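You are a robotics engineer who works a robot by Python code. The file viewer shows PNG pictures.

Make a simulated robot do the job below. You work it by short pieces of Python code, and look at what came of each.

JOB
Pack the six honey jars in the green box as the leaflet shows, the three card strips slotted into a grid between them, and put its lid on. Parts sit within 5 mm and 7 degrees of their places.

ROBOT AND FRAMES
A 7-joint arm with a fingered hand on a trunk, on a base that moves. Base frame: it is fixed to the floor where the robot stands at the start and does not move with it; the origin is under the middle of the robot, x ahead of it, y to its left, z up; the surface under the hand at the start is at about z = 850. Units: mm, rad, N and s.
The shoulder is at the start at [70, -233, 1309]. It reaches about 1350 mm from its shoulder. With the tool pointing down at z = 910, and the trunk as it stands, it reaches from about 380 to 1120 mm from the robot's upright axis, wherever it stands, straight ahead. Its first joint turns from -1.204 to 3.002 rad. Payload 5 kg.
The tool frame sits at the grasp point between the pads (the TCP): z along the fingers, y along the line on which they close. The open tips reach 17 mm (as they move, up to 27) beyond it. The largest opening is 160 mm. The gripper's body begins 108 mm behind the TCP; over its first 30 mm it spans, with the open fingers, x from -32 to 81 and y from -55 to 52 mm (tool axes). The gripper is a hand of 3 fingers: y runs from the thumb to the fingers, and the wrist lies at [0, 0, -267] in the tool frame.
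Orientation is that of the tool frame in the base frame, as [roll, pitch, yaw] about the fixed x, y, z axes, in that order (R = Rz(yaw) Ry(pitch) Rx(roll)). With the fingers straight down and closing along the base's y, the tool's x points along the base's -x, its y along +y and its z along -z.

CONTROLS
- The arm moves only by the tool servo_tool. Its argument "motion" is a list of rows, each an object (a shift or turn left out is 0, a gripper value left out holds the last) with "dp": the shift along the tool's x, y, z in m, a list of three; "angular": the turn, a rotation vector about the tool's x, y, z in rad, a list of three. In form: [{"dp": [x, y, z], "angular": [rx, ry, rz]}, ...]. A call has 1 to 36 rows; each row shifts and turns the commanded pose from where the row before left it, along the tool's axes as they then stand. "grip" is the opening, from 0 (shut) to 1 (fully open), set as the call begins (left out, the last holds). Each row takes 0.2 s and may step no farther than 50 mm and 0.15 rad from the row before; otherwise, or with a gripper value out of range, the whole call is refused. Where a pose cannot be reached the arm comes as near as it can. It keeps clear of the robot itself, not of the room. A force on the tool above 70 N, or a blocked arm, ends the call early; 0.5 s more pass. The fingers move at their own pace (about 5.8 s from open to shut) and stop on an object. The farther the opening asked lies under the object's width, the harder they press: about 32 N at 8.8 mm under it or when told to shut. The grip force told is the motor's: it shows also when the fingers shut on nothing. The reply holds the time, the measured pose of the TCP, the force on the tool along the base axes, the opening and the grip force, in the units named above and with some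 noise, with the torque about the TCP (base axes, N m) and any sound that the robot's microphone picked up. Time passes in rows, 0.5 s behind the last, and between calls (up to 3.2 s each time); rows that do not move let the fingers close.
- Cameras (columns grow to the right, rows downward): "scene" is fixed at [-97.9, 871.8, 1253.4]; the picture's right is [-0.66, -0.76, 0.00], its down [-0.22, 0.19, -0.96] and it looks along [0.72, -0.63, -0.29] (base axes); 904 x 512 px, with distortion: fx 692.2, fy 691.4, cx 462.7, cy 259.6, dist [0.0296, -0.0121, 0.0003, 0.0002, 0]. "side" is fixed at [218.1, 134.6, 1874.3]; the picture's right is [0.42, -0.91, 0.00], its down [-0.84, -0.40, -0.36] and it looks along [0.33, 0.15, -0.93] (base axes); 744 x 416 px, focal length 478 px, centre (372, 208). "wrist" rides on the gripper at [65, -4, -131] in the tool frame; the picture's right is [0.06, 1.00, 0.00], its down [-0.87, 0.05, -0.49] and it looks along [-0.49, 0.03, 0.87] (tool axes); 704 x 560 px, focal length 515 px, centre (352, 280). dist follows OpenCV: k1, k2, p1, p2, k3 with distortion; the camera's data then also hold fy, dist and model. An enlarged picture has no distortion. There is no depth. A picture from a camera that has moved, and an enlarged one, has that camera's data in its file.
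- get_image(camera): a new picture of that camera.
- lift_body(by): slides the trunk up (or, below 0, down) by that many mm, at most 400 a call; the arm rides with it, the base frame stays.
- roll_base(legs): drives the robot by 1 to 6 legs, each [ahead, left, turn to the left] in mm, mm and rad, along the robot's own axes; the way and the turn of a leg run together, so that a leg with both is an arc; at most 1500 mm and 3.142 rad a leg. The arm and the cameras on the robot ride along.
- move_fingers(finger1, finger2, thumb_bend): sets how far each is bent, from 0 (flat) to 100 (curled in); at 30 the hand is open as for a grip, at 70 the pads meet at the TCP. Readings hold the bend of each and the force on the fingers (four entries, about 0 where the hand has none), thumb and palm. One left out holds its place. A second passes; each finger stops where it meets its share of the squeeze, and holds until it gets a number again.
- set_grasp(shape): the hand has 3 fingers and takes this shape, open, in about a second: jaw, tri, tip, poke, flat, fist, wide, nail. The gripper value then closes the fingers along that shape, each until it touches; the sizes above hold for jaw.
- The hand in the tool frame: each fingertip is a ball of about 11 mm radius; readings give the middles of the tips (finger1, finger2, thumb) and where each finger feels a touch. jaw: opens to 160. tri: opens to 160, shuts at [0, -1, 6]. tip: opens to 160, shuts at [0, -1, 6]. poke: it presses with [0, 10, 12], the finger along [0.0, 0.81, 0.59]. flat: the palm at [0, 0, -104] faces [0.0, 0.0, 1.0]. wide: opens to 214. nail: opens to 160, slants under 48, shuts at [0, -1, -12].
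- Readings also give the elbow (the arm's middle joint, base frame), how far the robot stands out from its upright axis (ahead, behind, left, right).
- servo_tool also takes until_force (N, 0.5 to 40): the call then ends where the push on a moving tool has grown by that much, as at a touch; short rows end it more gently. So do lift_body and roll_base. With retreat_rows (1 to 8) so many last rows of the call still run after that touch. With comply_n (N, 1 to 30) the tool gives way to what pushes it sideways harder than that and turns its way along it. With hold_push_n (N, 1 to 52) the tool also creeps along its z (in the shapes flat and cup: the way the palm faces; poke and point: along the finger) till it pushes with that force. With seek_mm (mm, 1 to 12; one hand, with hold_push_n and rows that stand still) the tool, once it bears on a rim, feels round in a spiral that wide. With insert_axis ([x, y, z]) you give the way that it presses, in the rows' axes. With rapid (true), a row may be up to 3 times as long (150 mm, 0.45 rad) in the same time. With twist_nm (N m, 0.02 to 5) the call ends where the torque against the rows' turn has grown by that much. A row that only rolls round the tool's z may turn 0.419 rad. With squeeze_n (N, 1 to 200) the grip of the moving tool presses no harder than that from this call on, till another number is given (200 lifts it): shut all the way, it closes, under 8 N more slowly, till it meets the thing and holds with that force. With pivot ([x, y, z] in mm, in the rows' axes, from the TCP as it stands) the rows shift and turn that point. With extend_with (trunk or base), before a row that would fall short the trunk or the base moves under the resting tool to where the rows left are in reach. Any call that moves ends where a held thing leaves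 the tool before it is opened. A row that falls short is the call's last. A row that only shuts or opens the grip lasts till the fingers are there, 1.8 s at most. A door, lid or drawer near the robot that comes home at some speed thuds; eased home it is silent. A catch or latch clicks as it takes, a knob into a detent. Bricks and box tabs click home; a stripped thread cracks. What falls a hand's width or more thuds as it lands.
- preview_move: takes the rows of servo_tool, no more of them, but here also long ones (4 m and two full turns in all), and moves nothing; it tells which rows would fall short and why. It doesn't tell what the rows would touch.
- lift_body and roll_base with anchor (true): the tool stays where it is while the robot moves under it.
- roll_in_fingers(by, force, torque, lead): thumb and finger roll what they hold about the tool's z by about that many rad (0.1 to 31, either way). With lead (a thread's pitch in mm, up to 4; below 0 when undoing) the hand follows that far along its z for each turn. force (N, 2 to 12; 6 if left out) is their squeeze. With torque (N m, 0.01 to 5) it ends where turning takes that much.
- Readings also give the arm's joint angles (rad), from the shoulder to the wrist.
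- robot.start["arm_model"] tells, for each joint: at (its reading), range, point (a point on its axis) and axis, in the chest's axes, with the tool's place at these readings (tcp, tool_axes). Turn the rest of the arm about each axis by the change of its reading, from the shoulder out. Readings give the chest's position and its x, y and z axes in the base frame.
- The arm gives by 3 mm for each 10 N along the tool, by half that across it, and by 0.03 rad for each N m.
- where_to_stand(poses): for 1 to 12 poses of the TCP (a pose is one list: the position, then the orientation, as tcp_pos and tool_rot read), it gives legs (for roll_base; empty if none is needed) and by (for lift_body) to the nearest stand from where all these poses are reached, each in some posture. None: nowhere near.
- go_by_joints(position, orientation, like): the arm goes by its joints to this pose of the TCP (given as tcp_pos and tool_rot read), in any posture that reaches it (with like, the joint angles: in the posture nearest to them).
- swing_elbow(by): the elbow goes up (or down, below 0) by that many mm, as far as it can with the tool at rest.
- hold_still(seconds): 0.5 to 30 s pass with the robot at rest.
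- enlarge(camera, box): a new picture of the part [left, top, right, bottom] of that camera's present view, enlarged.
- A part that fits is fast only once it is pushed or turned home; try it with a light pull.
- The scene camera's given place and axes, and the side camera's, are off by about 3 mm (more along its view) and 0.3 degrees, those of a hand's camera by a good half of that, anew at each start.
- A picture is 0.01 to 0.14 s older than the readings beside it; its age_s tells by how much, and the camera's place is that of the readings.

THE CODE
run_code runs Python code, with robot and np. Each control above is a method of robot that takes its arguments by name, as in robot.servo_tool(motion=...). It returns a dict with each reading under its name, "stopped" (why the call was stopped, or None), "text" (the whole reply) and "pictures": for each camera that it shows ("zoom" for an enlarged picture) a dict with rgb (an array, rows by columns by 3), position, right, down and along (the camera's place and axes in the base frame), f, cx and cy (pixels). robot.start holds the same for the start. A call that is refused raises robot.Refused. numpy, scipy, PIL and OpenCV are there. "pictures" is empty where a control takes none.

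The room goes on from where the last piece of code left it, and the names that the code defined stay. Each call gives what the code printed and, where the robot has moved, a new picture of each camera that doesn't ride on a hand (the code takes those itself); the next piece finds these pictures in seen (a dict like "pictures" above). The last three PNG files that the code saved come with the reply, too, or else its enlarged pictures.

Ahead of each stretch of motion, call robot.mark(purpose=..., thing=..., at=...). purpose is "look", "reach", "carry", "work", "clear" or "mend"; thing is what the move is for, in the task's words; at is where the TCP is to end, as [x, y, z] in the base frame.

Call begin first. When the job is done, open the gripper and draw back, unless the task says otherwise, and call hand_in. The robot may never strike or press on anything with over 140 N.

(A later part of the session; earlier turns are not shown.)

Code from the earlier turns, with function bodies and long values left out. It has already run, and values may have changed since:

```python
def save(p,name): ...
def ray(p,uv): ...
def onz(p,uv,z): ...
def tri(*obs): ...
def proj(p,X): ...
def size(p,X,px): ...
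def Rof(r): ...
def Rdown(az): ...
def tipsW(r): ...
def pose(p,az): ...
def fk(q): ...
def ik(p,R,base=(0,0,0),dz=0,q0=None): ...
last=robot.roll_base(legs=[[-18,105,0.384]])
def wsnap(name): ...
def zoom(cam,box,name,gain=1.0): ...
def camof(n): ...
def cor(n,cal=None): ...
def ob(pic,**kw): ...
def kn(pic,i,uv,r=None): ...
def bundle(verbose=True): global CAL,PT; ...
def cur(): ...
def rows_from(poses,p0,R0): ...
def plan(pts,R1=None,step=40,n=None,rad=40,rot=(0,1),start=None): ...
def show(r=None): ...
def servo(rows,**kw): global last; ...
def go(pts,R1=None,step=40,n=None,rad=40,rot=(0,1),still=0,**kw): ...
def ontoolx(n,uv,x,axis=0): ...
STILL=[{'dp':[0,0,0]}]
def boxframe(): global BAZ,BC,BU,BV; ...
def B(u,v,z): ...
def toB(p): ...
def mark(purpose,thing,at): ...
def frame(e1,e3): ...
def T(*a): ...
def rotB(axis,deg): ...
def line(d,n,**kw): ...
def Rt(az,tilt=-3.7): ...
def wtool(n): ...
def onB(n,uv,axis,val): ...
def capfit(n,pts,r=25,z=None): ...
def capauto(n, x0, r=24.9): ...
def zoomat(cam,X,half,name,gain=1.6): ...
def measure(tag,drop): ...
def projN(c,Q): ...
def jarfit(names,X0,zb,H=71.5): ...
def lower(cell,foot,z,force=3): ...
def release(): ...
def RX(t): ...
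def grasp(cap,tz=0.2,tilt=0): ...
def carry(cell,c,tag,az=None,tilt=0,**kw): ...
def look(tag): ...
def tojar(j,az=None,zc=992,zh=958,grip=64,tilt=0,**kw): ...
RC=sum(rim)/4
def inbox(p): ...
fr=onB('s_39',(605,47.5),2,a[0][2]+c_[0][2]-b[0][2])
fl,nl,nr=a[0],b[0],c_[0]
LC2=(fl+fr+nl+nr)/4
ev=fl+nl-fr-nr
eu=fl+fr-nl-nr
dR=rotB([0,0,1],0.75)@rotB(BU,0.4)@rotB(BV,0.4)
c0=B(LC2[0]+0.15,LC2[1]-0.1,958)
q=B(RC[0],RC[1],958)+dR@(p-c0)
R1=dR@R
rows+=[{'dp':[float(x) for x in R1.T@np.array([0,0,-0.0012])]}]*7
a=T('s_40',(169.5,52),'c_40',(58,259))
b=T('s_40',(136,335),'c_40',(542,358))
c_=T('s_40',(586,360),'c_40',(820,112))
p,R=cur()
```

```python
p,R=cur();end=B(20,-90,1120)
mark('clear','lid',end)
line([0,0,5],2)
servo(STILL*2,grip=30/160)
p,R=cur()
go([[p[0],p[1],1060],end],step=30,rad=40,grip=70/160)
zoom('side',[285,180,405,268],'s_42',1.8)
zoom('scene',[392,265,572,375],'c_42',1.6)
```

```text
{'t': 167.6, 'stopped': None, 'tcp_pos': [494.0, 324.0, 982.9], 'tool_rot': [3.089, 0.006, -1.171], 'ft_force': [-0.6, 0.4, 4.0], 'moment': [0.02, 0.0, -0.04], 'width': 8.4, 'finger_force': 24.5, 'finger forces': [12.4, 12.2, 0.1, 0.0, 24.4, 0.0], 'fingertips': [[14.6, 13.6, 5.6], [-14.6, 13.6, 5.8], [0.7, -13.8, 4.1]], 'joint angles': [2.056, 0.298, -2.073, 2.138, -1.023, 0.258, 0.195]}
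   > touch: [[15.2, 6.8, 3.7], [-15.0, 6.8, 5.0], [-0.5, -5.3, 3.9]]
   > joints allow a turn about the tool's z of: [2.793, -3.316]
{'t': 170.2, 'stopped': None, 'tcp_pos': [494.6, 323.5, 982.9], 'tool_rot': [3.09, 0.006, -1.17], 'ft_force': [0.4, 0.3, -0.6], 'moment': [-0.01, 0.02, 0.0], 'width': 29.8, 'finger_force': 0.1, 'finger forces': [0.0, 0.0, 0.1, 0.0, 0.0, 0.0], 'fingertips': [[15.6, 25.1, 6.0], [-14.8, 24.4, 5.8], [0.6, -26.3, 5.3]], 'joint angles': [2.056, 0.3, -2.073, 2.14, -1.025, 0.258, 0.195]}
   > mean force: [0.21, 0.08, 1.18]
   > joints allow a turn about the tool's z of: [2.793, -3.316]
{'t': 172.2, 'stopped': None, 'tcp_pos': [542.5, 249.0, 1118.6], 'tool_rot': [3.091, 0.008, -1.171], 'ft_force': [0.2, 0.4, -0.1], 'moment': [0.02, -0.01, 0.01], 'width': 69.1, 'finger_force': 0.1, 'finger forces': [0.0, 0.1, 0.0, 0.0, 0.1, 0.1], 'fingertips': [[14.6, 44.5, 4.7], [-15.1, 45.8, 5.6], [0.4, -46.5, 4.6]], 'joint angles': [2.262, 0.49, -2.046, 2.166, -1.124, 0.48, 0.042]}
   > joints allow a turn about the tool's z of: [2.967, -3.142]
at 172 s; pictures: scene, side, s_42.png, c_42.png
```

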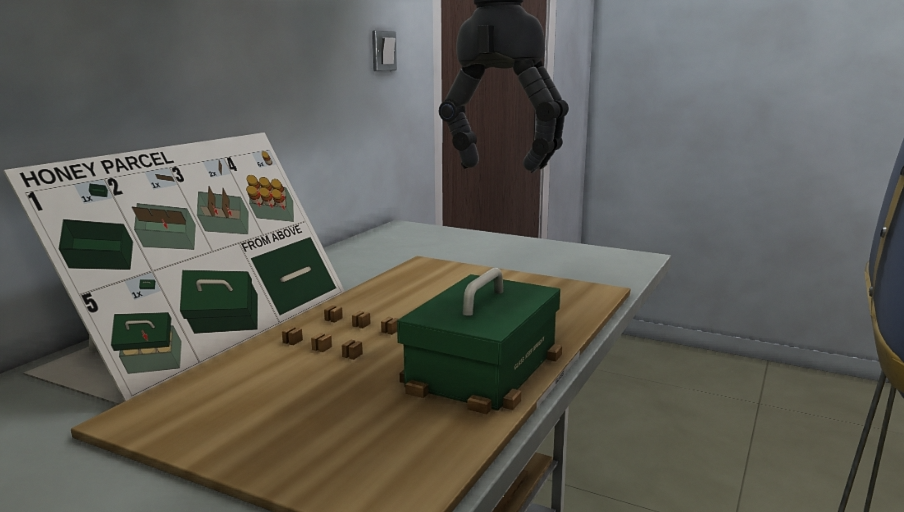

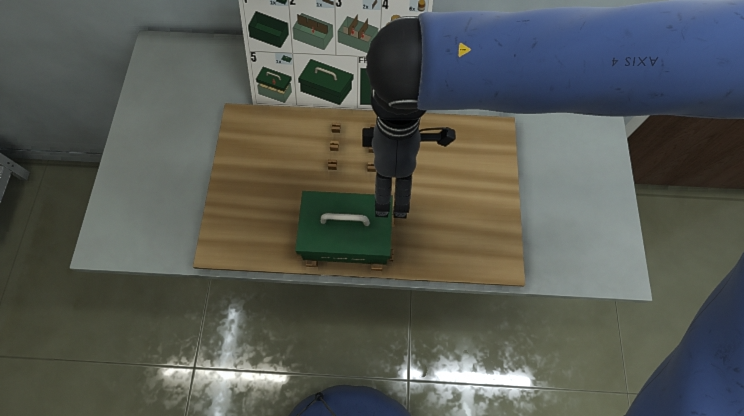

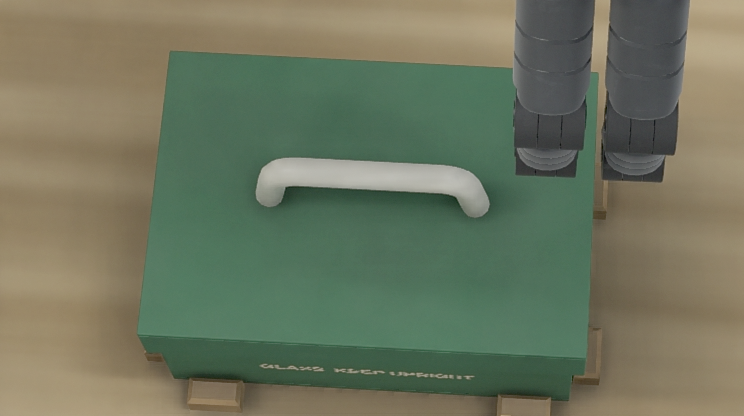

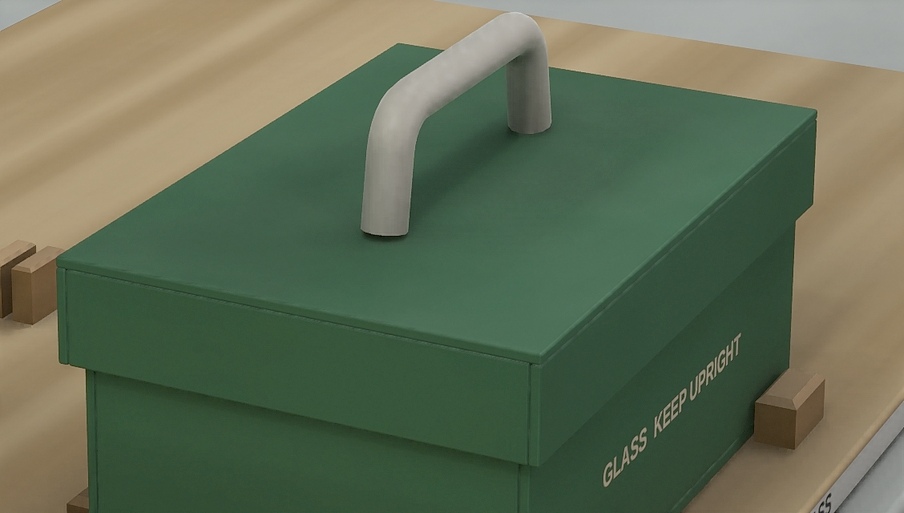

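```python
Q=[T('s_42',(170.5,50.5),'c_42',(56,258))[0],T('s_42',(598.5,72.5),'c_42',(398,42.5))[0],T('s_42',(586.5,358.5),'c_42',(817,110))[0],T('s_42',(137,334),'c_42',(540,357))[0]]
print([inbox(q) for q in Q],inbox(sum(Q)/4),'rim z',RC[2])
```

```text
[array([ 66.21,  95.84, 949.88]), array([ 67.44, -95.79, 949.57]), array([-64.16, -96.69, 949.49]), array([-65.28,  95.19, 949.81])] [  1.05  -0.36 949.69] rim z 947.1310597269664
at 172 s; pictures: none, as the robot has not moved
```

Request:
hand_in()

```text
Handed in.
```

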